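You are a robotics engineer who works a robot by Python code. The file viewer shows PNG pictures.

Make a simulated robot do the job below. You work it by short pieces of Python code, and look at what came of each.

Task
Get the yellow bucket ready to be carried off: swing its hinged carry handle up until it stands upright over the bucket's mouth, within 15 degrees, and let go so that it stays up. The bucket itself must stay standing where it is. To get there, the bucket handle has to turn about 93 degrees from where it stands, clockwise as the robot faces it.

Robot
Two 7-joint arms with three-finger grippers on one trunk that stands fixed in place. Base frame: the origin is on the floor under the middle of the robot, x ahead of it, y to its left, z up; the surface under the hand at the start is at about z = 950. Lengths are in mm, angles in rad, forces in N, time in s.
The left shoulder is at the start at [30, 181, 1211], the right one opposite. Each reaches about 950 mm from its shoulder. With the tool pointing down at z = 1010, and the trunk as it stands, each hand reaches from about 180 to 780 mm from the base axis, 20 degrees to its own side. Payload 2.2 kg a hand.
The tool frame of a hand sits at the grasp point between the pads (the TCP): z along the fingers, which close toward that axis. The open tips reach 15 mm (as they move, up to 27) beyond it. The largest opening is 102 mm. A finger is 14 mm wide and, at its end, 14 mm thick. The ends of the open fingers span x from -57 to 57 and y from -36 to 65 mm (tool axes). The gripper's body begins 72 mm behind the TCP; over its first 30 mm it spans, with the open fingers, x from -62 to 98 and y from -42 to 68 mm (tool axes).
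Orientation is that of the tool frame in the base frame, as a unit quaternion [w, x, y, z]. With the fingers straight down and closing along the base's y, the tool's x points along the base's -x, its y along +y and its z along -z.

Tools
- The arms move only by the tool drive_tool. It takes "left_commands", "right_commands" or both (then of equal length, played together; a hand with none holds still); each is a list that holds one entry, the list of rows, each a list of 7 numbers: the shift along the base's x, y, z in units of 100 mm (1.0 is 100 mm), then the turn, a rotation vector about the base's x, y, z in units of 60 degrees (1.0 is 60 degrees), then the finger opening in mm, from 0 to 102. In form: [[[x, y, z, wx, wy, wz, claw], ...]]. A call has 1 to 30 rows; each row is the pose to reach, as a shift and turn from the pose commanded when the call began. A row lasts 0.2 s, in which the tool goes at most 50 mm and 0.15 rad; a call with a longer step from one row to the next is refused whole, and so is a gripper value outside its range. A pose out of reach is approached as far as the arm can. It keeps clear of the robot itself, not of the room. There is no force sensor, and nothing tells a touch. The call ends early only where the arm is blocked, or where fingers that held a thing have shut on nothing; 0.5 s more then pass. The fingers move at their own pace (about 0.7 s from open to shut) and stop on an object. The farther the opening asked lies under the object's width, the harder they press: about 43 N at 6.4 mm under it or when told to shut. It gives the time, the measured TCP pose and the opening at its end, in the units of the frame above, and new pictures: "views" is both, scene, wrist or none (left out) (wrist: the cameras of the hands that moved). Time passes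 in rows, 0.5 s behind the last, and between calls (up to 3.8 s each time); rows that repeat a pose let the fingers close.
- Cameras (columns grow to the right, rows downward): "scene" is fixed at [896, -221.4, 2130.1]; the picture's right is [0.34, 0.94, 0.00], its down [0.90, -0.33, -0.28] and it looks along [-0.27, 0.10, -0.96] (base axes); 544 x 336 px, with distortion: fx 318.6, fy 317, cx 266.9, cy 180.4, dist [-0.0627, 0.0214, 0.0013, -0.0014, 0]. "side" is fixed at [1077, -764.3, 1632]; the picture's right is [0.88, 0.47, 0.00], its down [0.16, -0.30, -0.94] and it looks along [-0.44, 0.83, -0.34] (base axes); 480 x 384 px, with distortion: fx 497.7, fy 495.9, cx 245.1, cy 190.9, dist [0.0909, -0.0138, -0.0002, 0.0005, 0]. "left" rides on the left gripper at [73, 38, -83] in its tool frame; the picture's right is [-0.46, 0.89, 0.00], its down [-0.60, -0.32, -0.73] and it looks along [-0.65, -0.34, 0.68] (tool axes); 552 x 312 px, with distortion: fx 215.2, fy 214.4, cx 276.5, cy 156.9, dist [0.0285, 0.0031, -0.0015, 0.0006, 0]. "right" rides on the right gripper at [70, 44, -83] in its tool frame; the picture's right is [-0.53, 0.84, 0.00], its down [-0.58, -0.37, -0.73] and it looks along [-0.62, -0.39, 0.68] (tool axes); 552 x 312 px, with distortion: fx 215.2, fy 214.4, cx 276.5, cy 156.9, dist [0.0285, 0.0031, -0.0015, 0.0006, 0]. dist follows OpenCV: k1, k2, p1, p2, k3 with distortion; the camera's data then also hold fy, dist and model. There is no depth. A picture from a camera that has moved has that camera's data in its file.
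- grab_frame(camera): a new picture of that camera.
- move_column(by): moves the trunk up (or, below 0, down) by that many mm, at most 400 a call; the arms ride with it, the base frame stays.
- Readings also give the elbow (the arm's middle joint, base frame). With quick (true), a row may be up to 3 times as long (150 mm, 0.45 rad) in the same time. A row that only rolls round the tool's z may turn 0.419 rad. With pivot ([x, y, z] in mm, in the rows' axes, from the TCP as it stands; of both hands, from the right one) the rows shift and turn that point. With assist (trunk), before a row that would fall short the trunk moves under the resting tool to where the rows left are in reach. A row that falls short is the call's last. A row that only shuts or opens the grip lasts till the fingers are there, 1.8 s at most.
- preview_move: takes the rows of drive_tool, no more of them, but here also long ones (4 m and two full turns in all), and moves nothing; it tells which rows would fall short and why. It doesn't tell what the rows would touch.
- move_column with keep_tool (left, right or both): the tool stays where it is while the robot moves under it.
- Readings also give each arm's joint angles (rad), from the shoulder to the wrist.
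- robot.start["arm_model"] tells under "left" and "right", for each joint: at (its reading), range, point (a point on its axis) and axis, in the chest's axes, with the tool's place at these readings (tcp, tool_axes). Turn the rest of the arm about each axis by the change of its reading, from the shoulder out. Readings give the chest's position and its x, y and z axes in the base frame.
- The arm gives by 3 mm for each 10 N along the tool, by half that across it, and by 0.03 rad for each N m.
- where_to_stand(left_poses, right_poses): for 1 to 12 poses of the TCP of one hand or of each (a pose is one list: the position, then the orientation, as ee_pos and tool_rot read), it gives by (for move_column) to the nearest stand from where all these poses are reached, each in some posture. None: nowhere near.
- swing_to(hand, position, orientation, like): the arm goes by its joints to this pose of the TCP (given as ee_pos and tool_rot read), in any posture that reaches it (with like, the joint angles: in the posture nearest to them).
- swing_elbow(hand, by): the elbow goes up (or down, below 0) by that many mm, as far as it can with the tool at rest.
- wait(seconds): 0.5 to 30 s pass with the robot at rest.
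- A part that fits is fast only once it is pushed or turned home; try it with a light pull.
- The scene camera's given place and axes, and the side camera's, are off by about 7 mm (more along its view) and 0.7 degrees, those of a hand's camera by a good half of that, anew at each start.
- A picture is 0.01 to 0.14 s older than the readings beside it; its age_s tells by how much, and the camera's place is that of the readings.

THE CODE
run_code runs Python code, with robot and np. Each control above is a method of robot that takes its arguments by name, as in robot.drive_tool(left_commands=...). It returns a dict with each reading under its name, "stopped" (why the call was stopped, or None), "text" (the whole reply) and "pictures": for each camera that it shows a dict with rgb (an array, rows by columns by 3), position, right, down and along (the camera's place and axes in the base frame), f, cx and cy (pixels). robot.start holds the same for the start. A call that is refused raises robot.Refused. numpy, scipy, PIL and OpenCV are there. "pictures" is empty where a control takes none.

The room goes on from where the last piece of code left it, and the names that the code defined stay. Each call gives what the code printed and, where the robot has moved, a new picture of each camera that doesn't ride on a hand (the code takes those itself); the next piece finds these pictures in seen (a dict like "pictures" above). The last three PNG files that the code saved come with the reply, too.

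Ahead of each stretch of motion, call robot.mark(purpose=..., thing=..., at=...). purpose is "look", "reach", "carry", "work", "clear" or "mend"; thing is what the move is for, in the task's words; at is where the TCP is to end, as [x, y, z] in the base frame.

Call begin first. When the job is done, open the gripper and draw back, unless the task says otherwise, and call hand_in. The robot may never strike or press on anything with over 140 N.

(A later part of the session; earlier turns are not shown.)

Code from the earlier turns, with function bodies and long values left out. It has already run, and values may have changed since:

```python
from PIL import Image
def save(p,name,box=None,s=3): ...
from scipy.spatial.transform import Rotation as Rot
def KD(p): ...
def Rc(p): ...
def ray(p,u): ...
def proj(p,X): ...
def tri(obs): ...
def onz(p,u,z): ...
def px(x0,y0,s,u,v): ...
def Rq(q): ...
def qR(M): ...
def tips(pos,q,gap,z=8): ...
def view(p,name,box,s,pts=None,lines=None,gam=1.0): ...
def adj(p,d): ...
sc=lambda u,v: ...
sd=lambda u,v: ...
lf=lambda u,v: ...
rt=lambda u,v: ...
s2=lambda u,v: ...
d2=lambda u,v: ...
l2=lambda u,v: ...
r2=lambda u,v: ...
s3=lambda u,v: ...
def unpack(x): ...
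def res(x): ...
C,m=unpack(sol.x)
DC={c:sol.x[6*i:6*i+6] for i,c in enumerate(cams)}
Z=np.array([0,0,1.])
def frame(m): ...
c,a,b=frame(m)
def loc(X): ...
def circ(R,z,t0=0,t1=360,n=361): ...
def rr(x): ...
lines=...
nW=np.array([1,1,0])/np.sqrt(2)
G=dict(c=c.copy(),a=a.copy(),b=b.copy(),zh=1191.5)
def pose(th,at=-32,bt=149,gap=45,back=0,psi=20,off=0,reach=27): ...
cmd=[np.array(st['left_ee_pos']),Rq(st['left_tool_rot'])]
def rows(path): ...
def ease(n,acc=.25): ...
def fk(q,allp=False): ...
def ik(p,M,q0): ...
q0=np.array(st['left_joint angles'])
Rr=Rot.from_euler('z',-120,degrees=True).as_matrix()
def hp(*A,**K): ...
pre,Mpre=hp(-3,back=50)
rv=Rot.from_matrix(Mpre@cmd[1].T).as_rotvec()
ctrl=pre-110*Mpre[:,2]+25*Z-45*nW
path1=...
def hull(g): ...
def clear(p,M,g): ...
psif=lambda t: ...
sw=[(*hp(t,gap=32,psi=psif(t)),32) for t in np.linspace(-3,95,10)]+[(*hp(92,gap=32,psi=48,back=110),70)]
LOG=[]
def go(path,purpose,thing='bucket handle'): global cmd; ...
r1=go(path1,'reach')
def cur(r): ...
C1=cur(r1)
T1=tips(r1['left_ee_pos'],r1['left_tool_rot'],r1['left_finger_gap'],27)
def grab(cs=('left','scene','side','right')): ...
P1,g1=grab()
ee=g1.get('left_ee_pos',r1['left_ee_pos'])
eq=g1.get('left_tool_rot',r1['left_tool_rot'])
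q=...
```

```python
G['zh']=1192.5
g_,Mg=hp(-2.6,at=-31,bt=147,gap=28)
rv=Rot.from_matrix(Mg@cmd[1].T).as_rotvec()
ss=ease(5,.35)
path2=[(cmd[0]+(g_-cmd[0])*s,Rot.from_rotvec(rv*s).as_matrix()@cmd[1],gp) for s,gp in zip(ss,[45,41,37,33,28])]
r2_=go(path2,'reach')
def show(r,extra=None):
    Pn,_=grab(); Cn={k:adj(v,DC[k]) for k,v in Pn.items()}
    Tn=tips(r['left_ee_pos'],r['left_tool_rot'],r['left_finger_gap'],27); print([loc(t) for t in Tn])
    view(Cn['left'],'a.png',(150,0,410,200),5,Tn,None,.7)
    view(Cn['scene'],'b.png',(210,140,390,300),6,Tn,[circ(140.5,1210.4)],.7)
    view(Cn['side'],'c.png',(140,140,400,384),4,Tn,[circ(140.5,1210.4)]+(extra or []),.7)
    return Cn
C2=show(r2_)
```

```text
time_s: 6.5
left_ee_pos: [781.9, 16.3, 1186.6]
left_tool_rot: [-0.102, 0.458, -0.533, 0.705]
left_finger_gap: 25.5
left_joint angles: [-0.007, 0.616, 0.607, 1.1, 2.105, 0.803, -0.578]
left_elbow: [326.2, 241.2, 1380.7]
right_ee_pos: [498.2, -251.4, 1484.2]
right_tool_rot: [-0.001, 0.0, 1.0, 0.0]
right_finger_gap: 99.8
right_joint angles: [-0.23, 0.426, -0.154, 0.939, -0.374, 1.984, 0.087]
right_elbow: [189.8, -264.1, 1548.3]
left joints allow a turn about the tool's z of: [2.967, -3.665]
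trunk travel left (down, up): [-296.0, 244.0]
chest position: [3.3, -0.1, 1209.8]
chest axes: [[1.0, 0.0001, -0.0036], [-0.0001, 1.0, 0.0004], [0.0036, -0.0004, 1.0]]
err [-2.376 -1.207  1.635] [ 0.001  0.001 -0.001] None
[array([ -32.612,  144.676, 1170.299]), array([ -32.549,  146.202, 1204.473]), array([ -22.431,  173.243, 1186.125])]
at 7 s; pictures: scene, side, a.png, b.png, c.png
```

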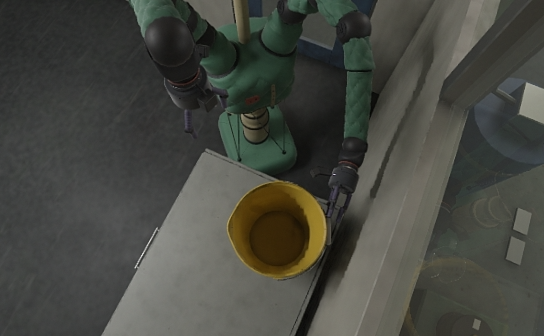

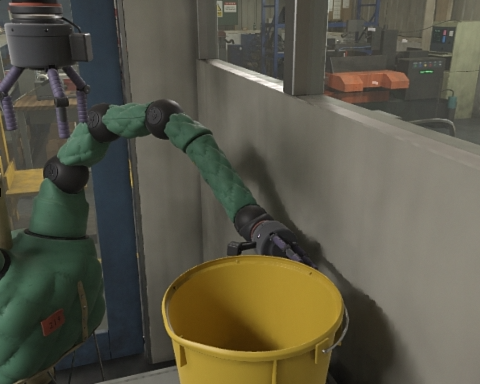

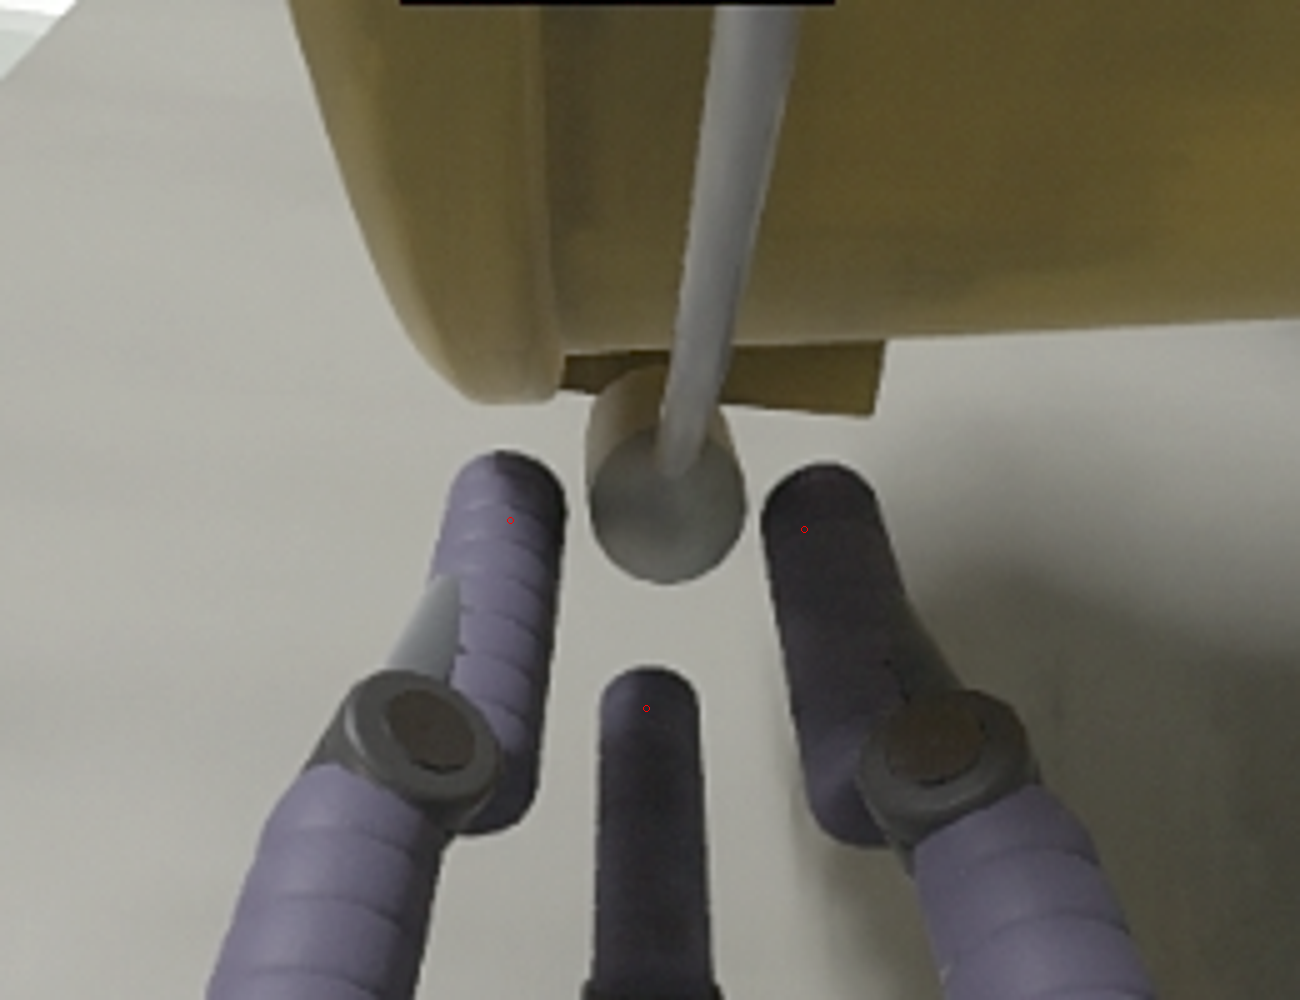

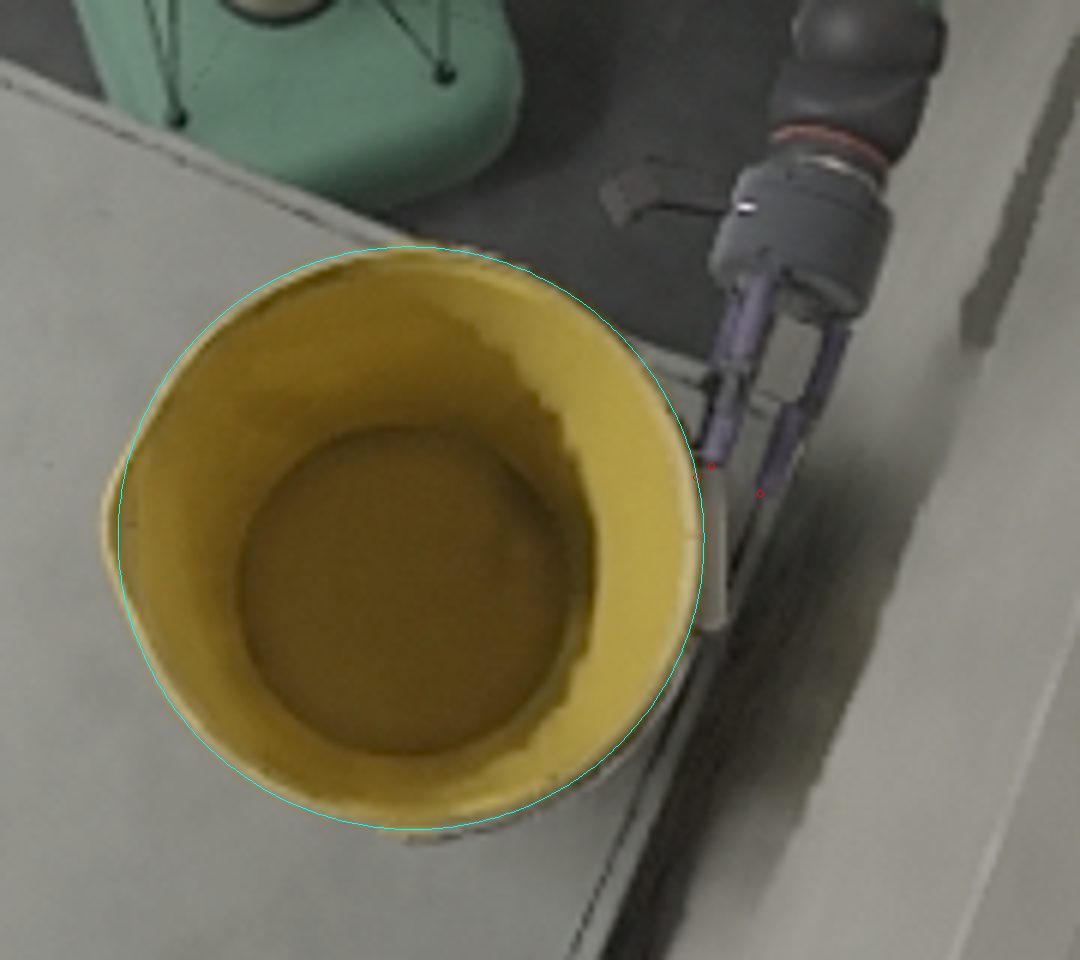

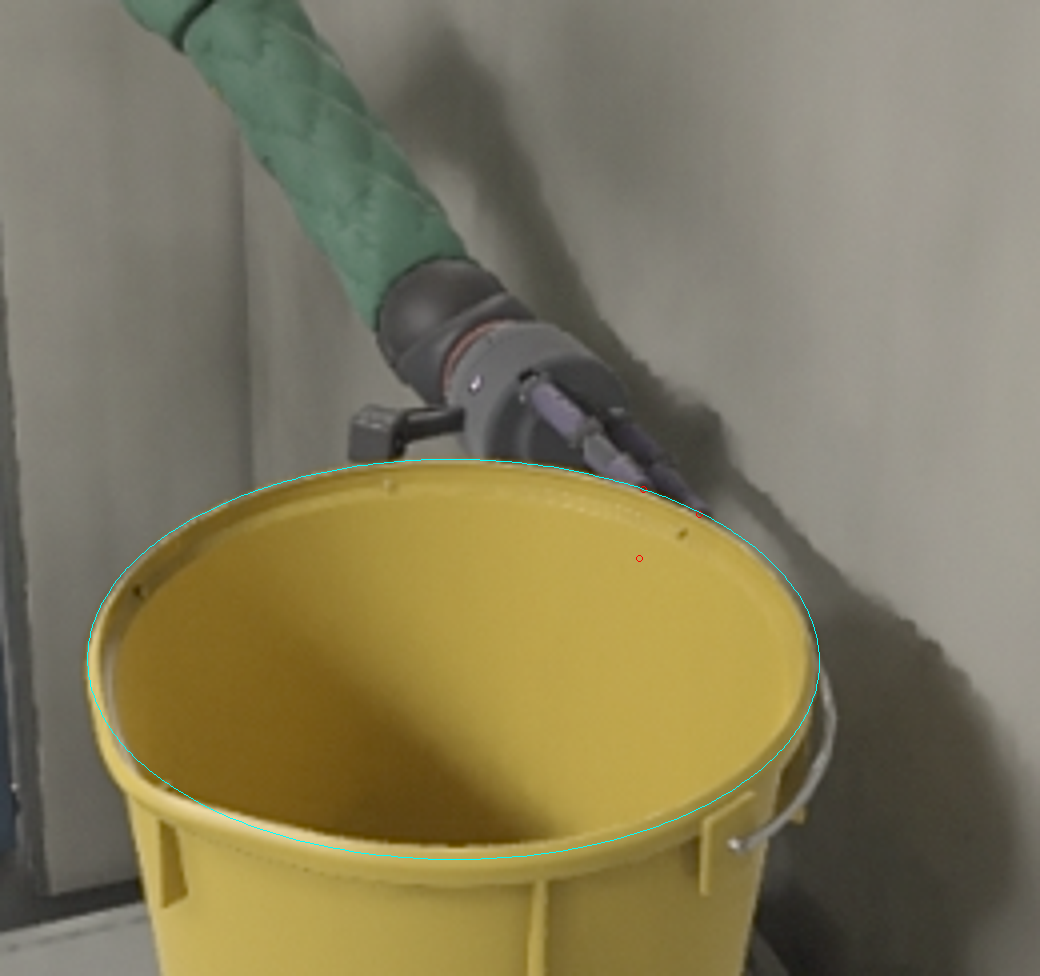

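```python
c1=adj(P1['left'],DC['left']); c2=C2['left']
A1=lambda u,v:px(200,0,7,u,v); A2=lambda u,v:px(150,0,5,u,v)
for k,(u1,u2) in dict(outer=((565,455),(667,583)),wire=((570,307),(677,475)),centre=((566,354),(667,503)),rib=((812,314),(873,415))).items():
    X,e=tri([(c1,A1(*u1)),(c2,A2(*u2))]); print(k,loc(X),e)
for k,u in dict(centre=(667,503),top=(589,503),bot=(746,506),outer=(667,583)).items():
    o,d=ray(c2,A2(*u)); t=(-44-(o-c)@a)/(d@a); print(k,loc(o+t*d))
print('scene near end',loc(onz(C['scene'],s3(612,405),1186.5)),'far',loc(onz(C['scene'],s3(617,672),1186.5)))
print('right near end',loc(onz(C['right'],r2(1060,468),1192)))
view(C2['right'],'a.png',(420,20,540,130),9,gam=.7)
im1=view(C['scene'],None,(310,195,350,255),14,gam=.6); im2=view(C2['scene'],None,(310,195,350,255),14,gam=.6)
Image.fromarray(np.hstack([np.array(im1),np.array(im2)])).save('b.png')
```

```text
outer [ -39.924  149.914 1185.676] [0.5, 0.5]
wire [ -45.103  136.946 1186.336] [0.3, 0.3]
centre [ -39.973  140.996 1186.472] [0.6, 0.6]
rib [  -0.17   135.681 1156.342] [0.6, 0.6]
centre [ -44.     140.156 1187.289]
top [ -44.     140.775 1195.444]
bot [ -44.     139.85  1178.974]
outer [ -44.     148.747 1186.479]
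scene near end [ -43.913  148.054 1186.5  ] far [  44.036  146.778 1186.5  ]
right near end [ -43.963  149.081 1192.   ]
at 7 s; pictures: a.png, b.png
```

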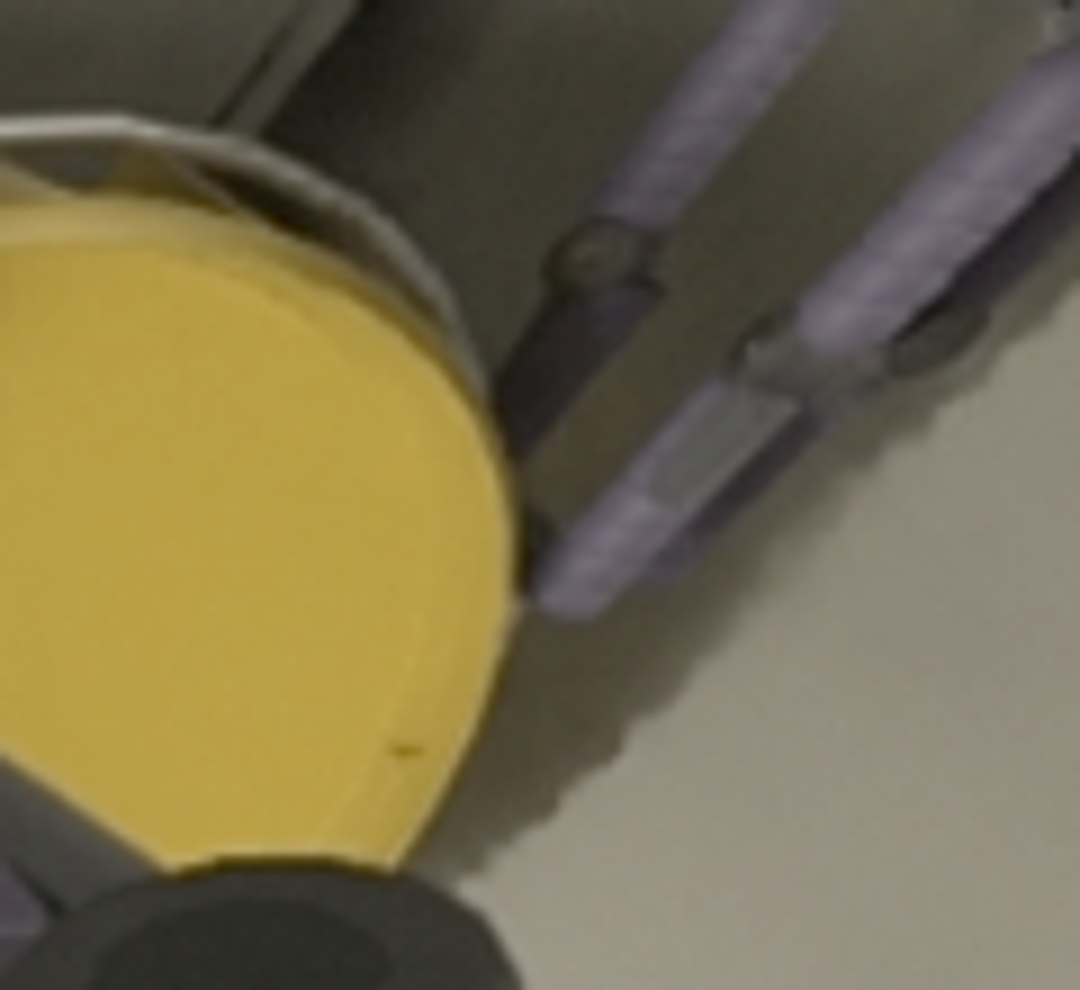

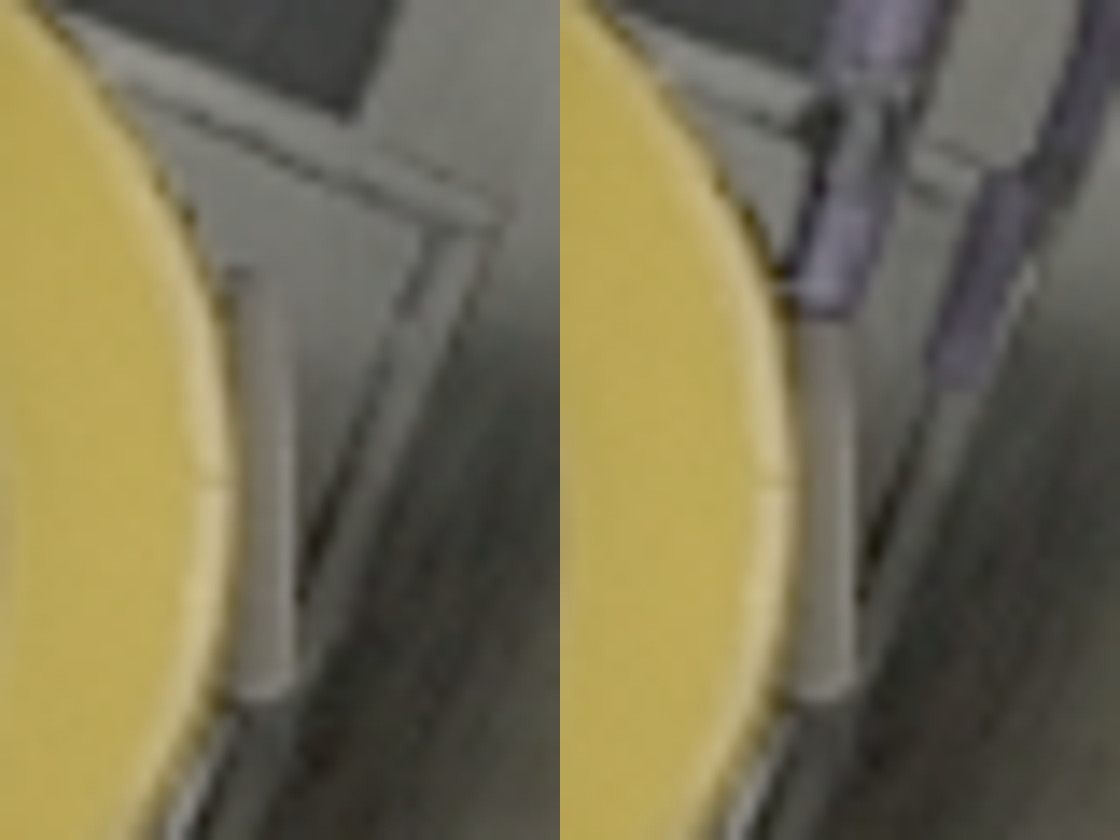

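```python
def arc(t,back=0,gap=28):
    return hp(t,at=np.interp(t,[-2.6,0,22,55],[-31,-28,-28,-22]),bt=np.interp(t,[22,55],[147,141]),psi=np.interp(t,[18,85],[20,40]),gap=gap,back=back)
path3=[(*arc(-2.6+44.6*s),28) for s in ease(13)]
path4=[(*arc(42+49*s),28) for s in ease(13)]
print(robot.preview_move(left_commands=[rows(path3+path4)])['text']); print([clear(*x) for x in path3])
r3=go(path3,'work')
def hline(t,H=143):
    t=np.radians(t); ph=np.linspace(0,np.pi,60)
    return G['c']+G['zh']*Z+np.outer(145*np.cos(ph),G['a'])+np.outer(H*np.sin(ph),np.cos(t)*G['b']+np.sin(t)*Z)
C3=show(r3,[hline(41)])
```

```text
every row is in reach
[(57, 0), (56, 0), (56, 1), (57, 1), (55, 1), (55, 2), (54, 13), (55, 23), (58, 33), (61, 37), (65, 40), (68, 43), (69, 43)]
time_s: 9.7
left_ee_pos: [776.0, -27.1, 1304.0]
left_tool_rot: [0.279, -0.273, 0.761, -0.518]
left_finger_gap: 26.4
left_joint angles: [-0.197, 0.56, 0.278, 1.196, 1.293, 0.367, -0.37]
left_elbow: [286.4, 220.0, 1469.0]
right_ee_pos: [498.4, -251.5, 1484.2]
right_tool_rot: [-0.001, 0.0, 1.0, 0.0]
right_finger_gap: 99.8
right_joint angles: [-0.23, 0.428, -0.154, 0.939, -0.374, 1.984, 0.087]
right_elbow: [189.8, -264.1, 1548.3]
left joints allow a turn about the tool's z of: [3.316, -3.316]
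trunk travel left (down, up): [-296.0, 244.0]
chest position: [3.2, -0.2, 1209.8]
chest axes: [[1.0, 0.0, -0.0036], [0.0, 1.0, 0.0004], [0.0036, -0.0004, 1.0]]
err [-1.285 -0.91   1.072] [-0.     0.003  0.001] None
[array([ -25.126,  117.176, 1276.69 ]), array([ -25.042,   93.796, 1302.718]), array([ -11.211,  125.548, 1307.681])]
at 10 s; pictures: scene, side, a.png, b.png, c.png
```

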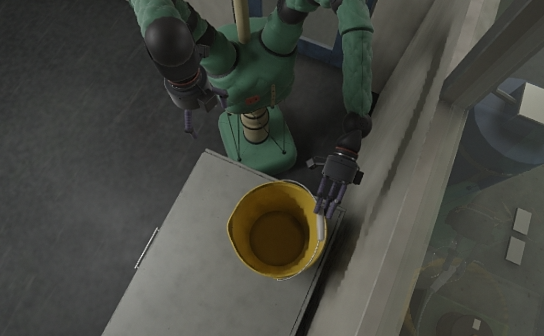

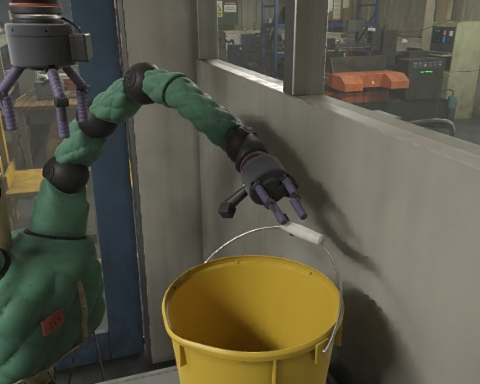

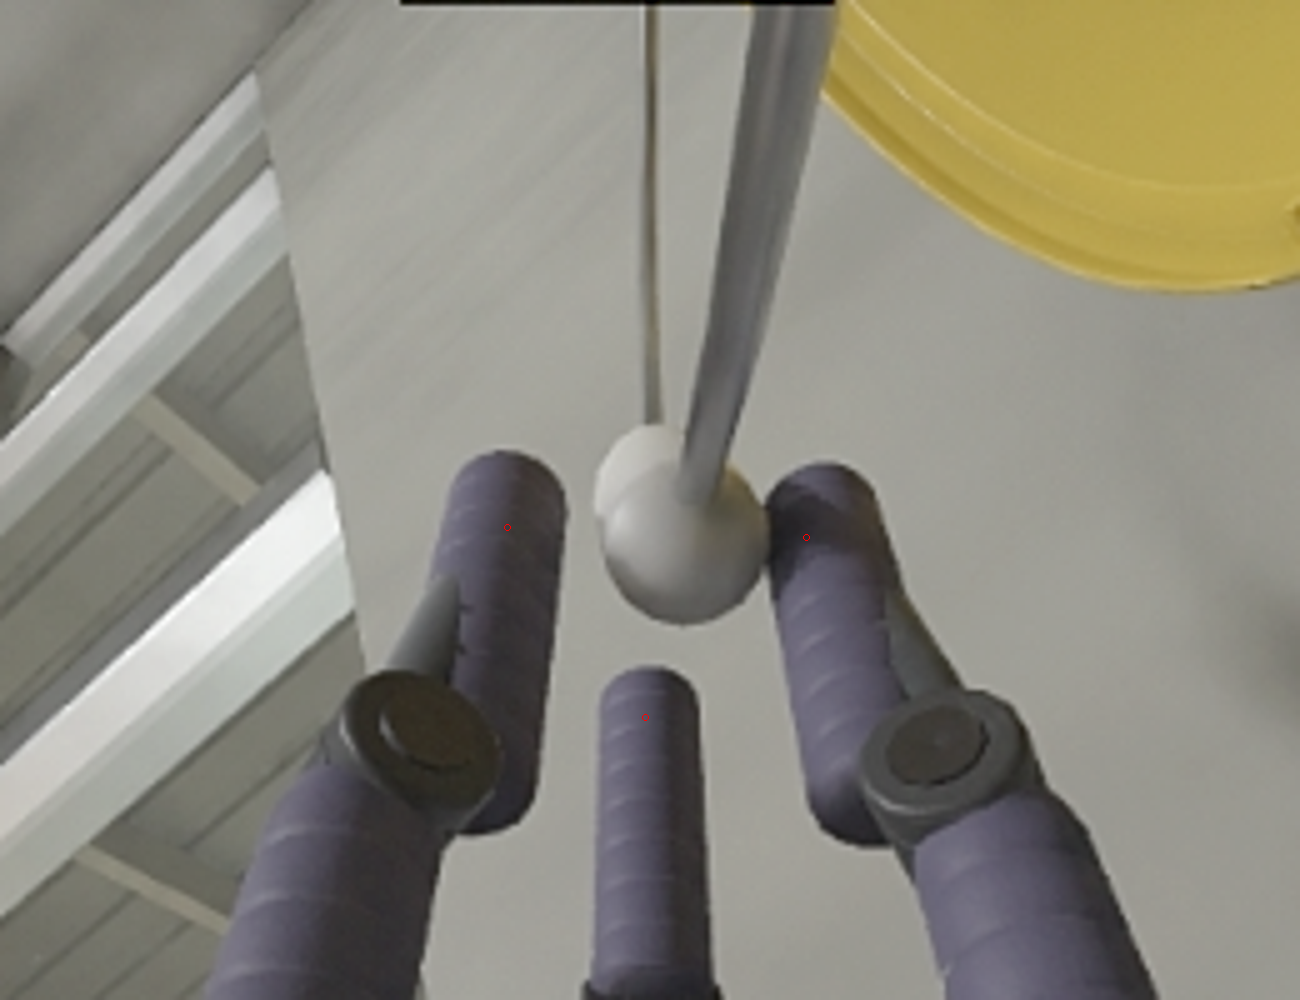

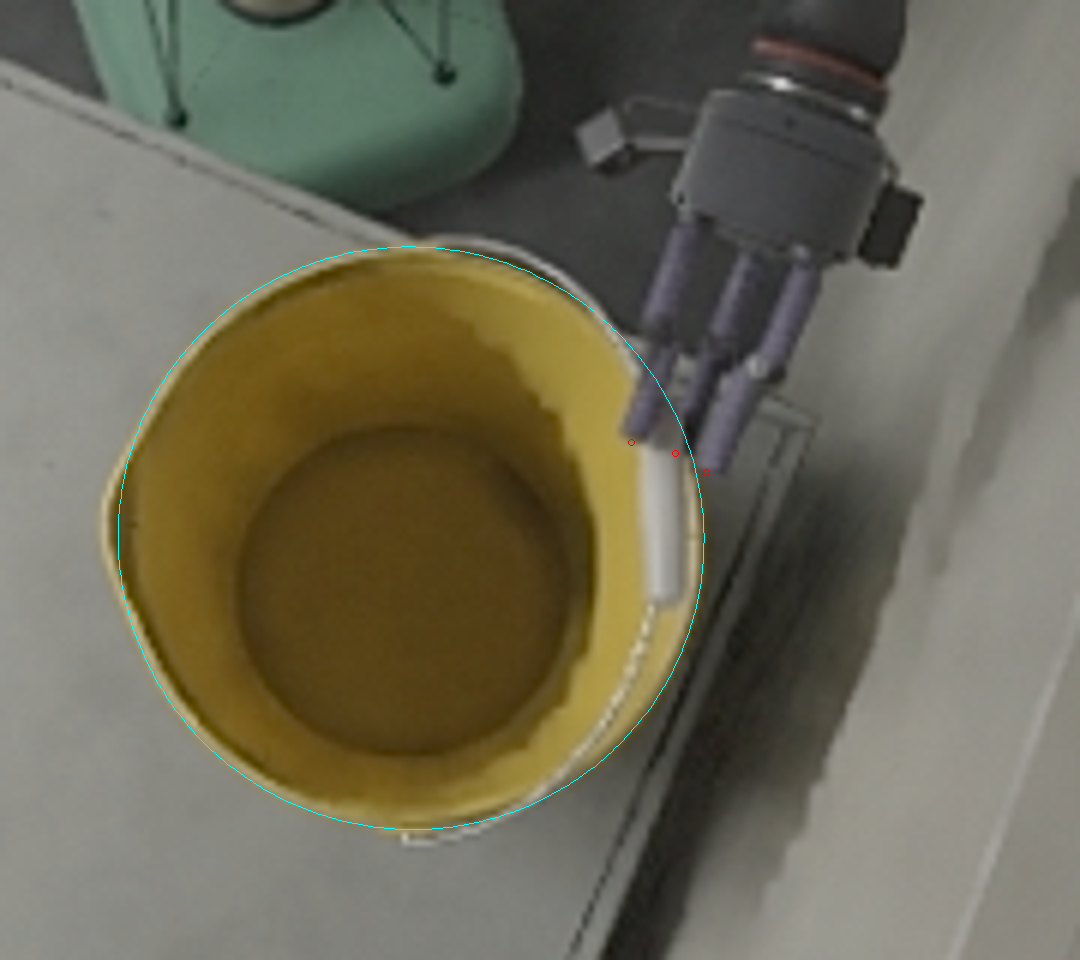

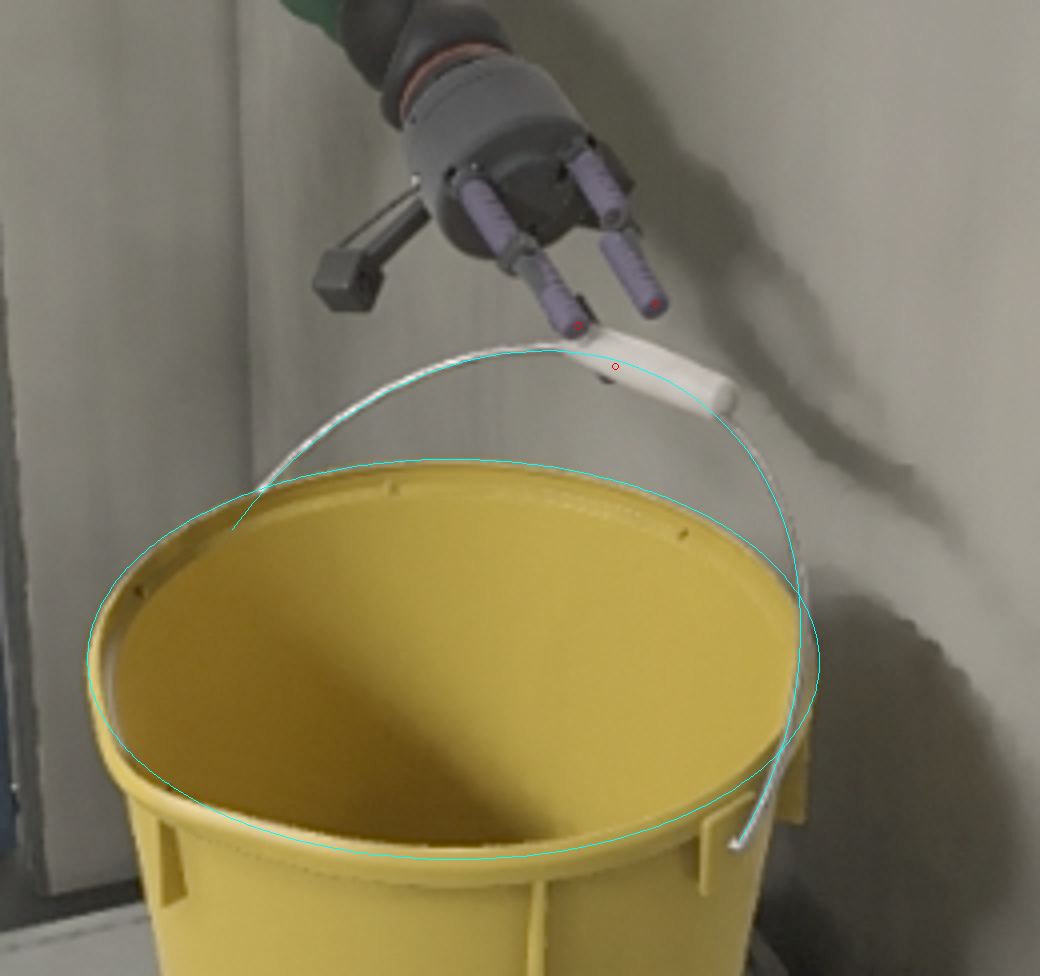

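```python
r4=go(path4,'work')
C4=show(r4,[hline(90)])
```

```text
time_s: 13.5
left_ee_pos: [736.3, -145.3, 1359.2]
left_tool_rot: [0.384, -0.067, 0.904, -0.175]
left_finger_gap: 25.5
left_joint angles: [-0.578, 0.833, -0.056, 1.028, -0.604, 0.702, 0.915]
left_elbow: [277.4, 111.7, 1486.3]
right_ee_pos: [497.7, -251.4, 1484.1]
right_tool_rot: [-0.001, 0.0, 1.0, 0.001]
right_finger_gap: 99.8
right_joint angles: [-0.23, 0.428, -0.154, 0.937, -0.374, 1.984, 0.087]
right_elbow: [190.3, -262.6, 1544.9]
left joints allow a turn about the tool's z of: [3.84, -2.094]
trunk travel left (down, up): [-296.0, 244.0]
chest position: [4.6, -0.7, 1210.4]
chest axes: [[1.0, 0.0, -0.0034], [0.0, 1.0, 0.0011], [0.0034, -0.0011, 1.0]]
err [-2.986  0.793  0.327] [-0.     0.002  0.   ] None
[array([ -24.705,   14.284, 1334.552]), array([ -24.704,  -19.919, 1333.976]), array([  -5.63 ,   -3.199, 1356.928])]
at 13 s; pictures: scene, side, a.png, b.png, c.png
```

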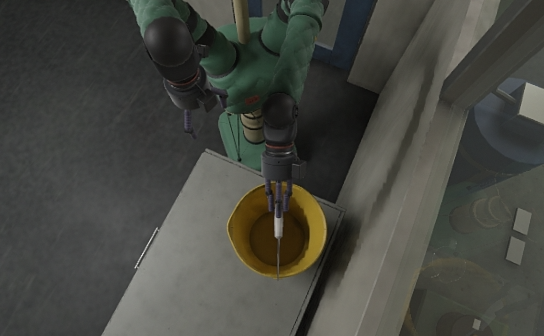

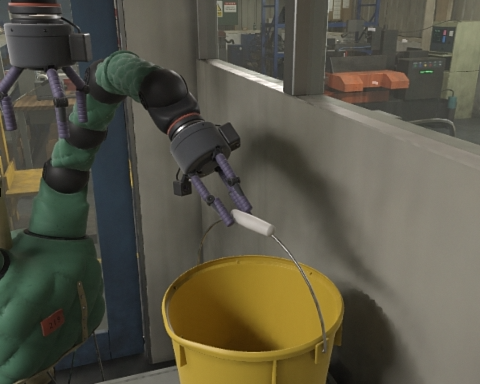

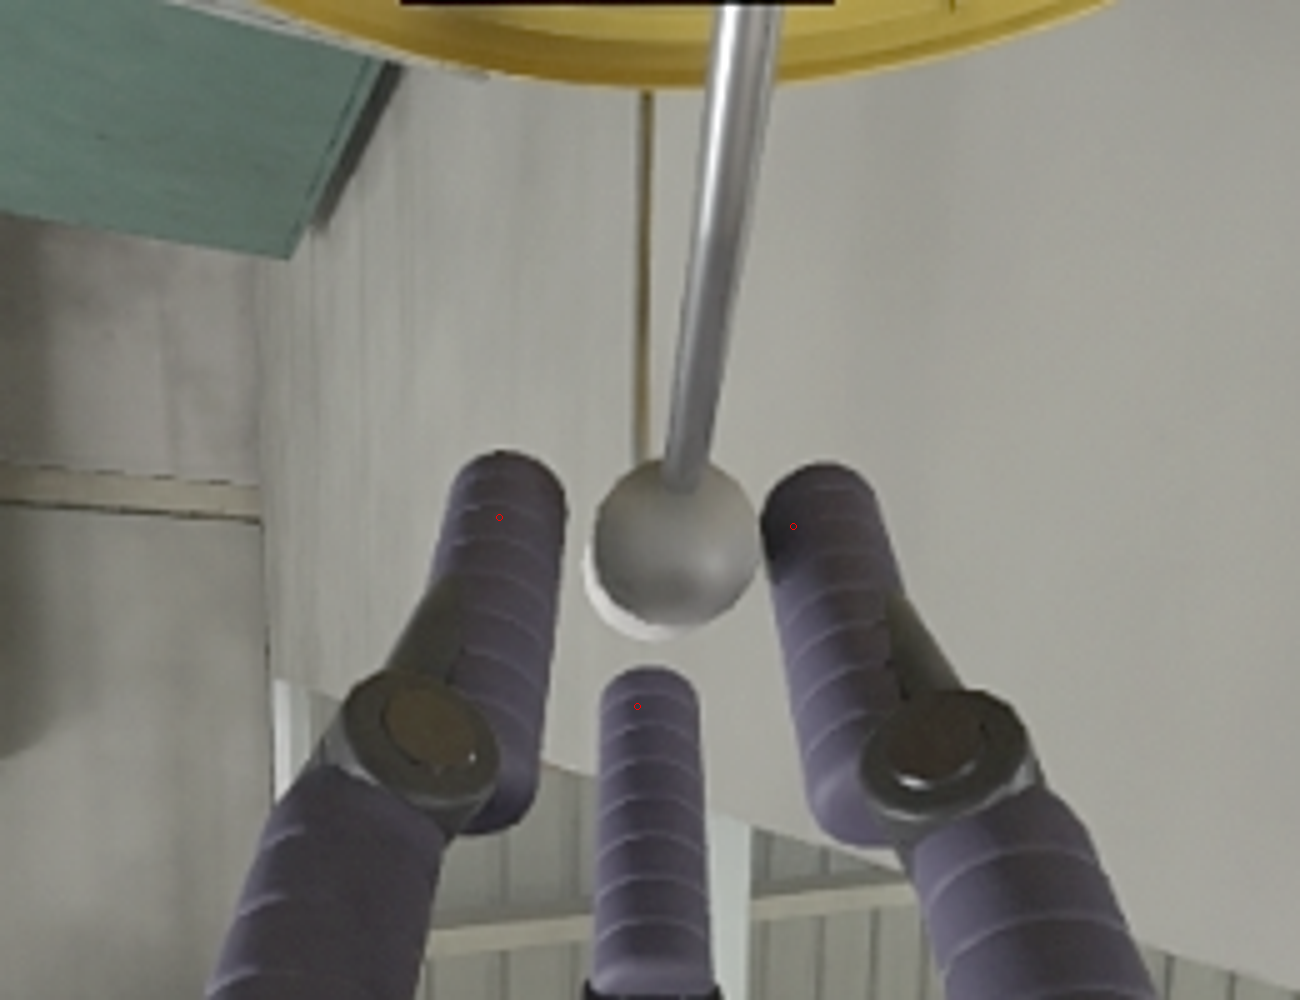

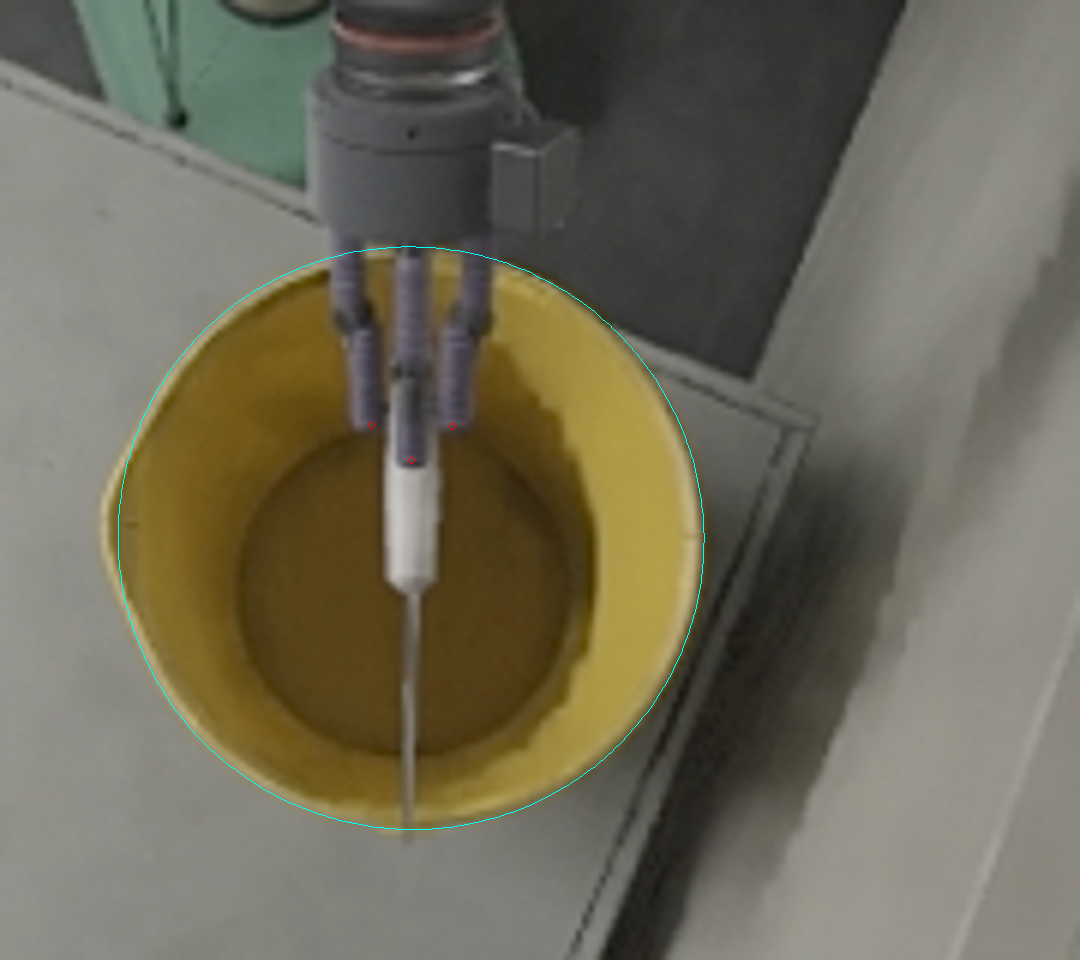

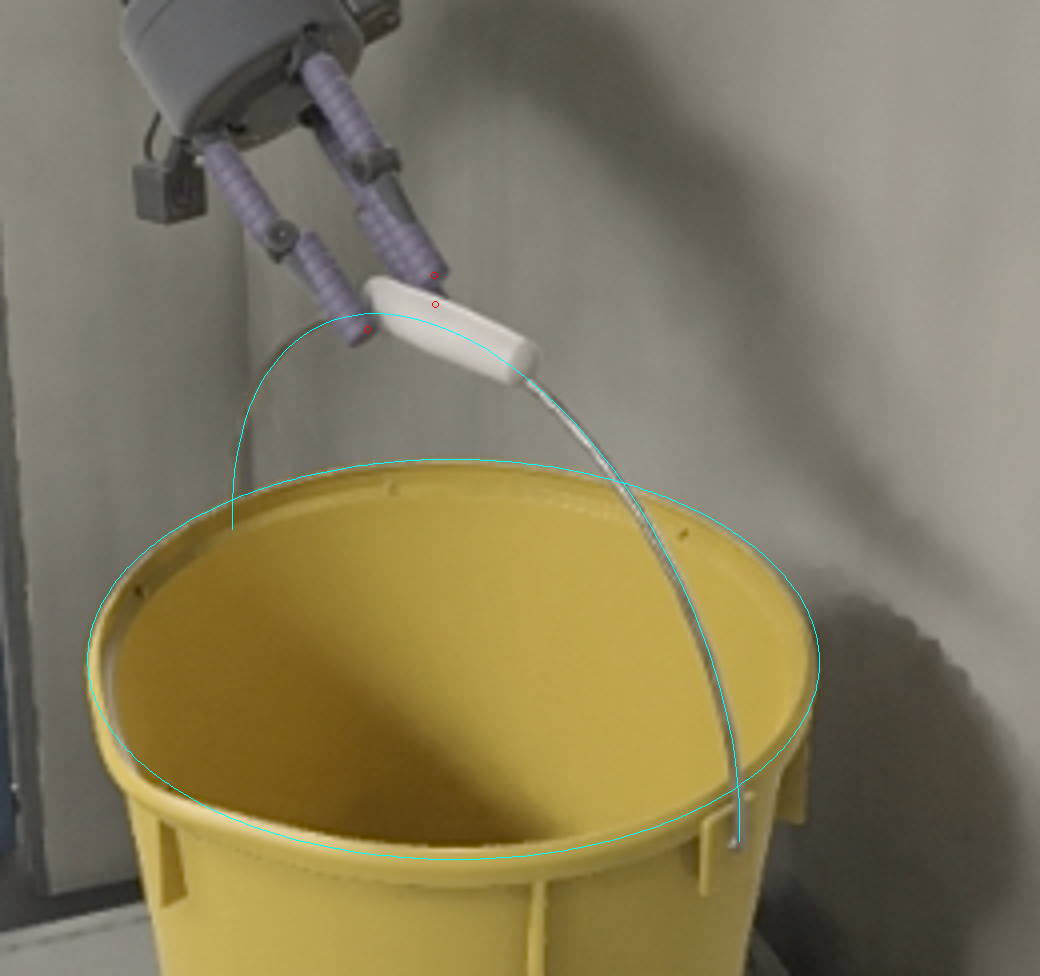

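```python
p0,M0=cmd
ds=[0,3,14,36,64,92,114,125]; gs=[45,70,95,100,100,100,100,100]
path5=[(p0-d*M0[:,2]+(d/125)**2*(15*Z+15*G['b']),M0,g) for d,g in zip(ds,gs)]
print(robot.preview_move(left_commands=[rows(path5)])['text'])
r5=go(path5,'clear')
C5=show(r5,[hline(90),hline(75),hline(105)])
view(C5['left'],'a.png',None,2.5,None,[hline(90)],.7);
```

```text
every row is in reach
time_s: 16.2
left_ee_pos: [653.2, -99.4, 1455.8]
left_tool_rot: [0.384, -0.065, 0.904, -0.176]
left_finger_gap: 97.4
left_joint angles: [-0.642, 0.552, -0.063, 1.223, -0.593, 0.813, 0.915]
left_elbow: [208.8, 163.4, 1543.4]
right_ee_pos: [497.7, -251.2, 1484.1]
right_tool_rot: [-0.001, 0.0, 1.0, 0.001]
right_finger_gap: 99.8
right_joint angles: [-0.229, 0.429, -0.154, 0.935, -0.374, 1.984, 0.086]
right_elbow: [192.7, -264.4, 1543.6]
left joints allow a turn about the tool's z of: [3.84, -2.094]
trunk travel left (down, up): [-296.0, 244.0]
chest position: [2.8, -0.8, 1209.5]
chest axes: [[1.0, 0.0, -0.0029], [0.0, 1.0, 0.0008], [0.0029, -0.0008, 1.0]]
err [-1.625 -0.427  1.59 ] [-0.     0.001 -0.004] None
[array([-130.078,   58.582, 1417.929]), array([-130.497,  -37.878, 1416.3  ]), array([ -76.555,    9.038, 1481.081])]
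at 16 s; pictures: scene, side, b.png, c.png, a.png
```

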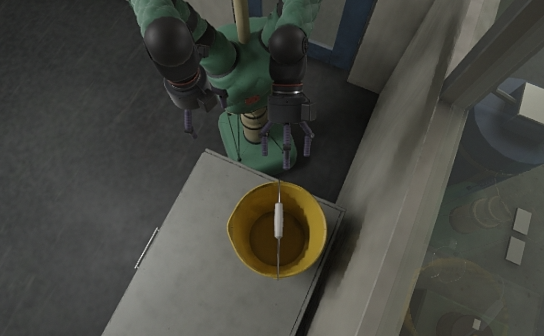

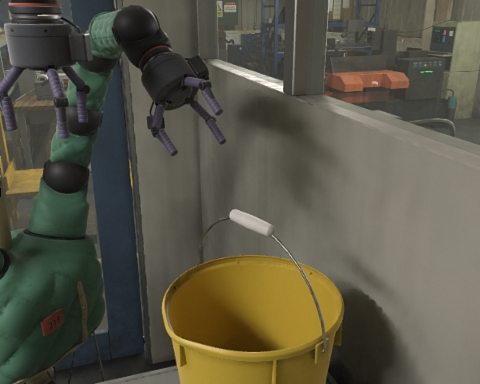

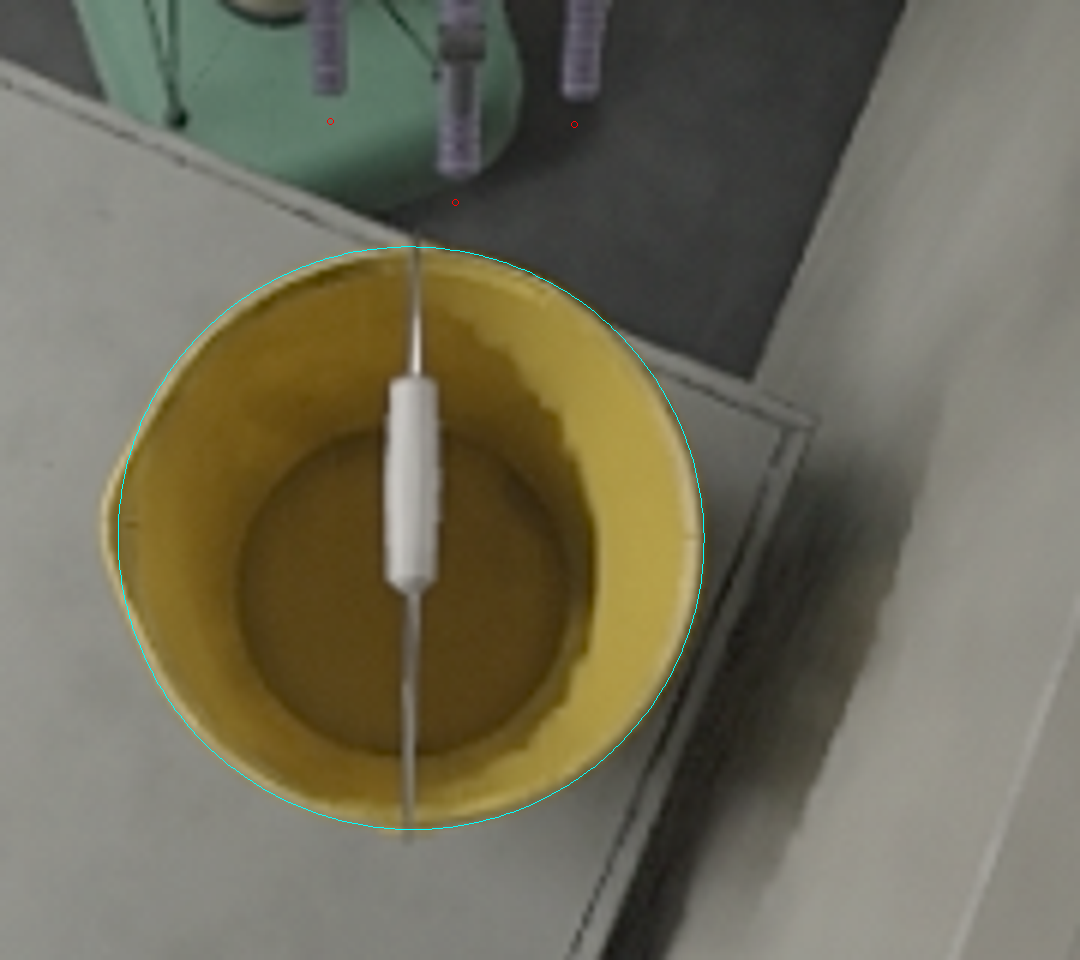

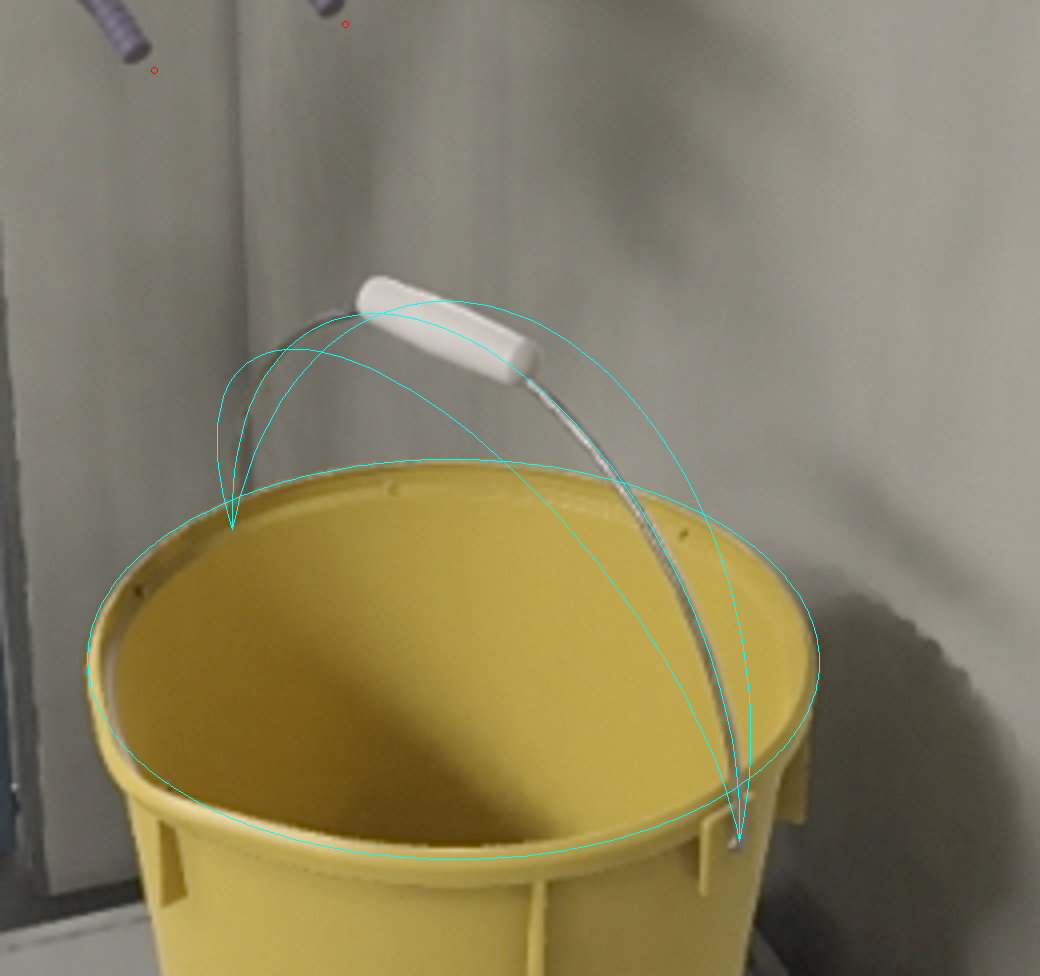

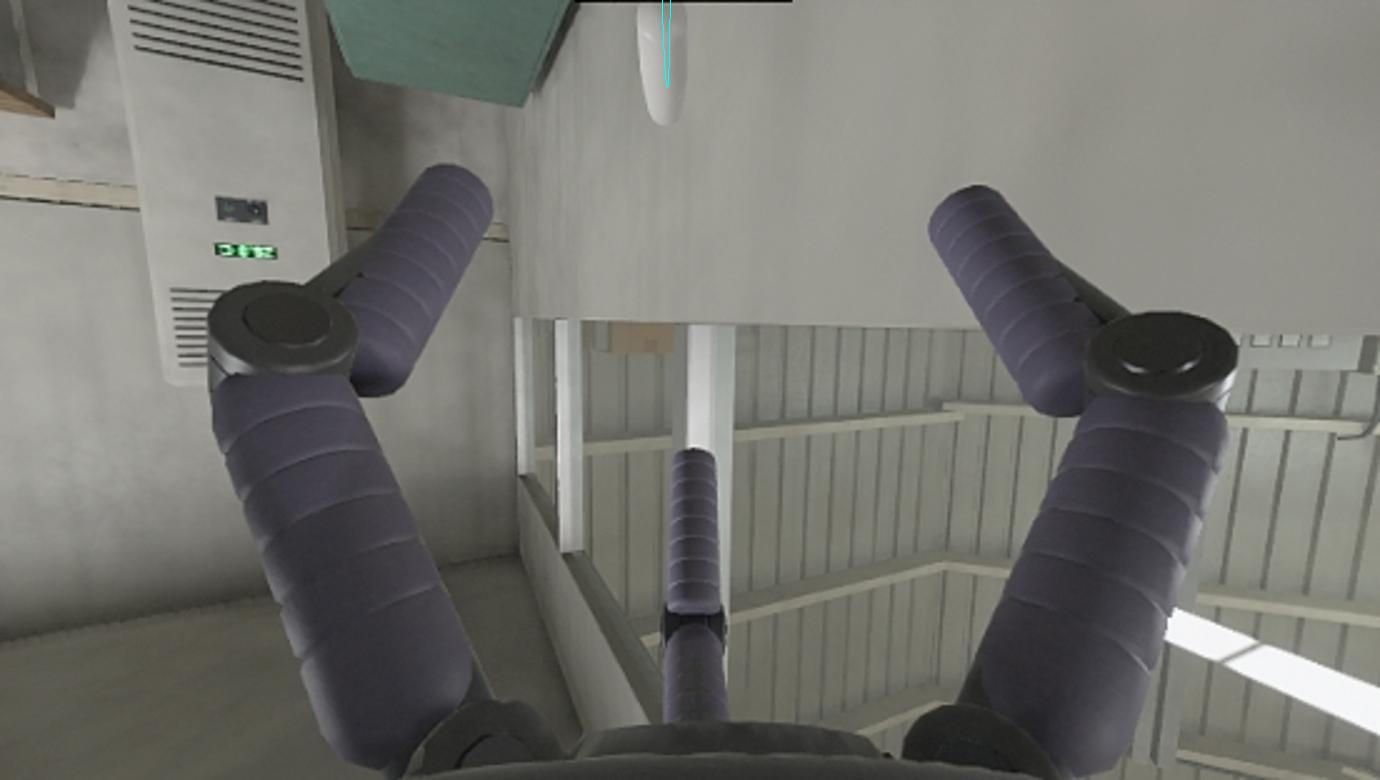

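Request:
hand_in()

```text
Handed in.
```

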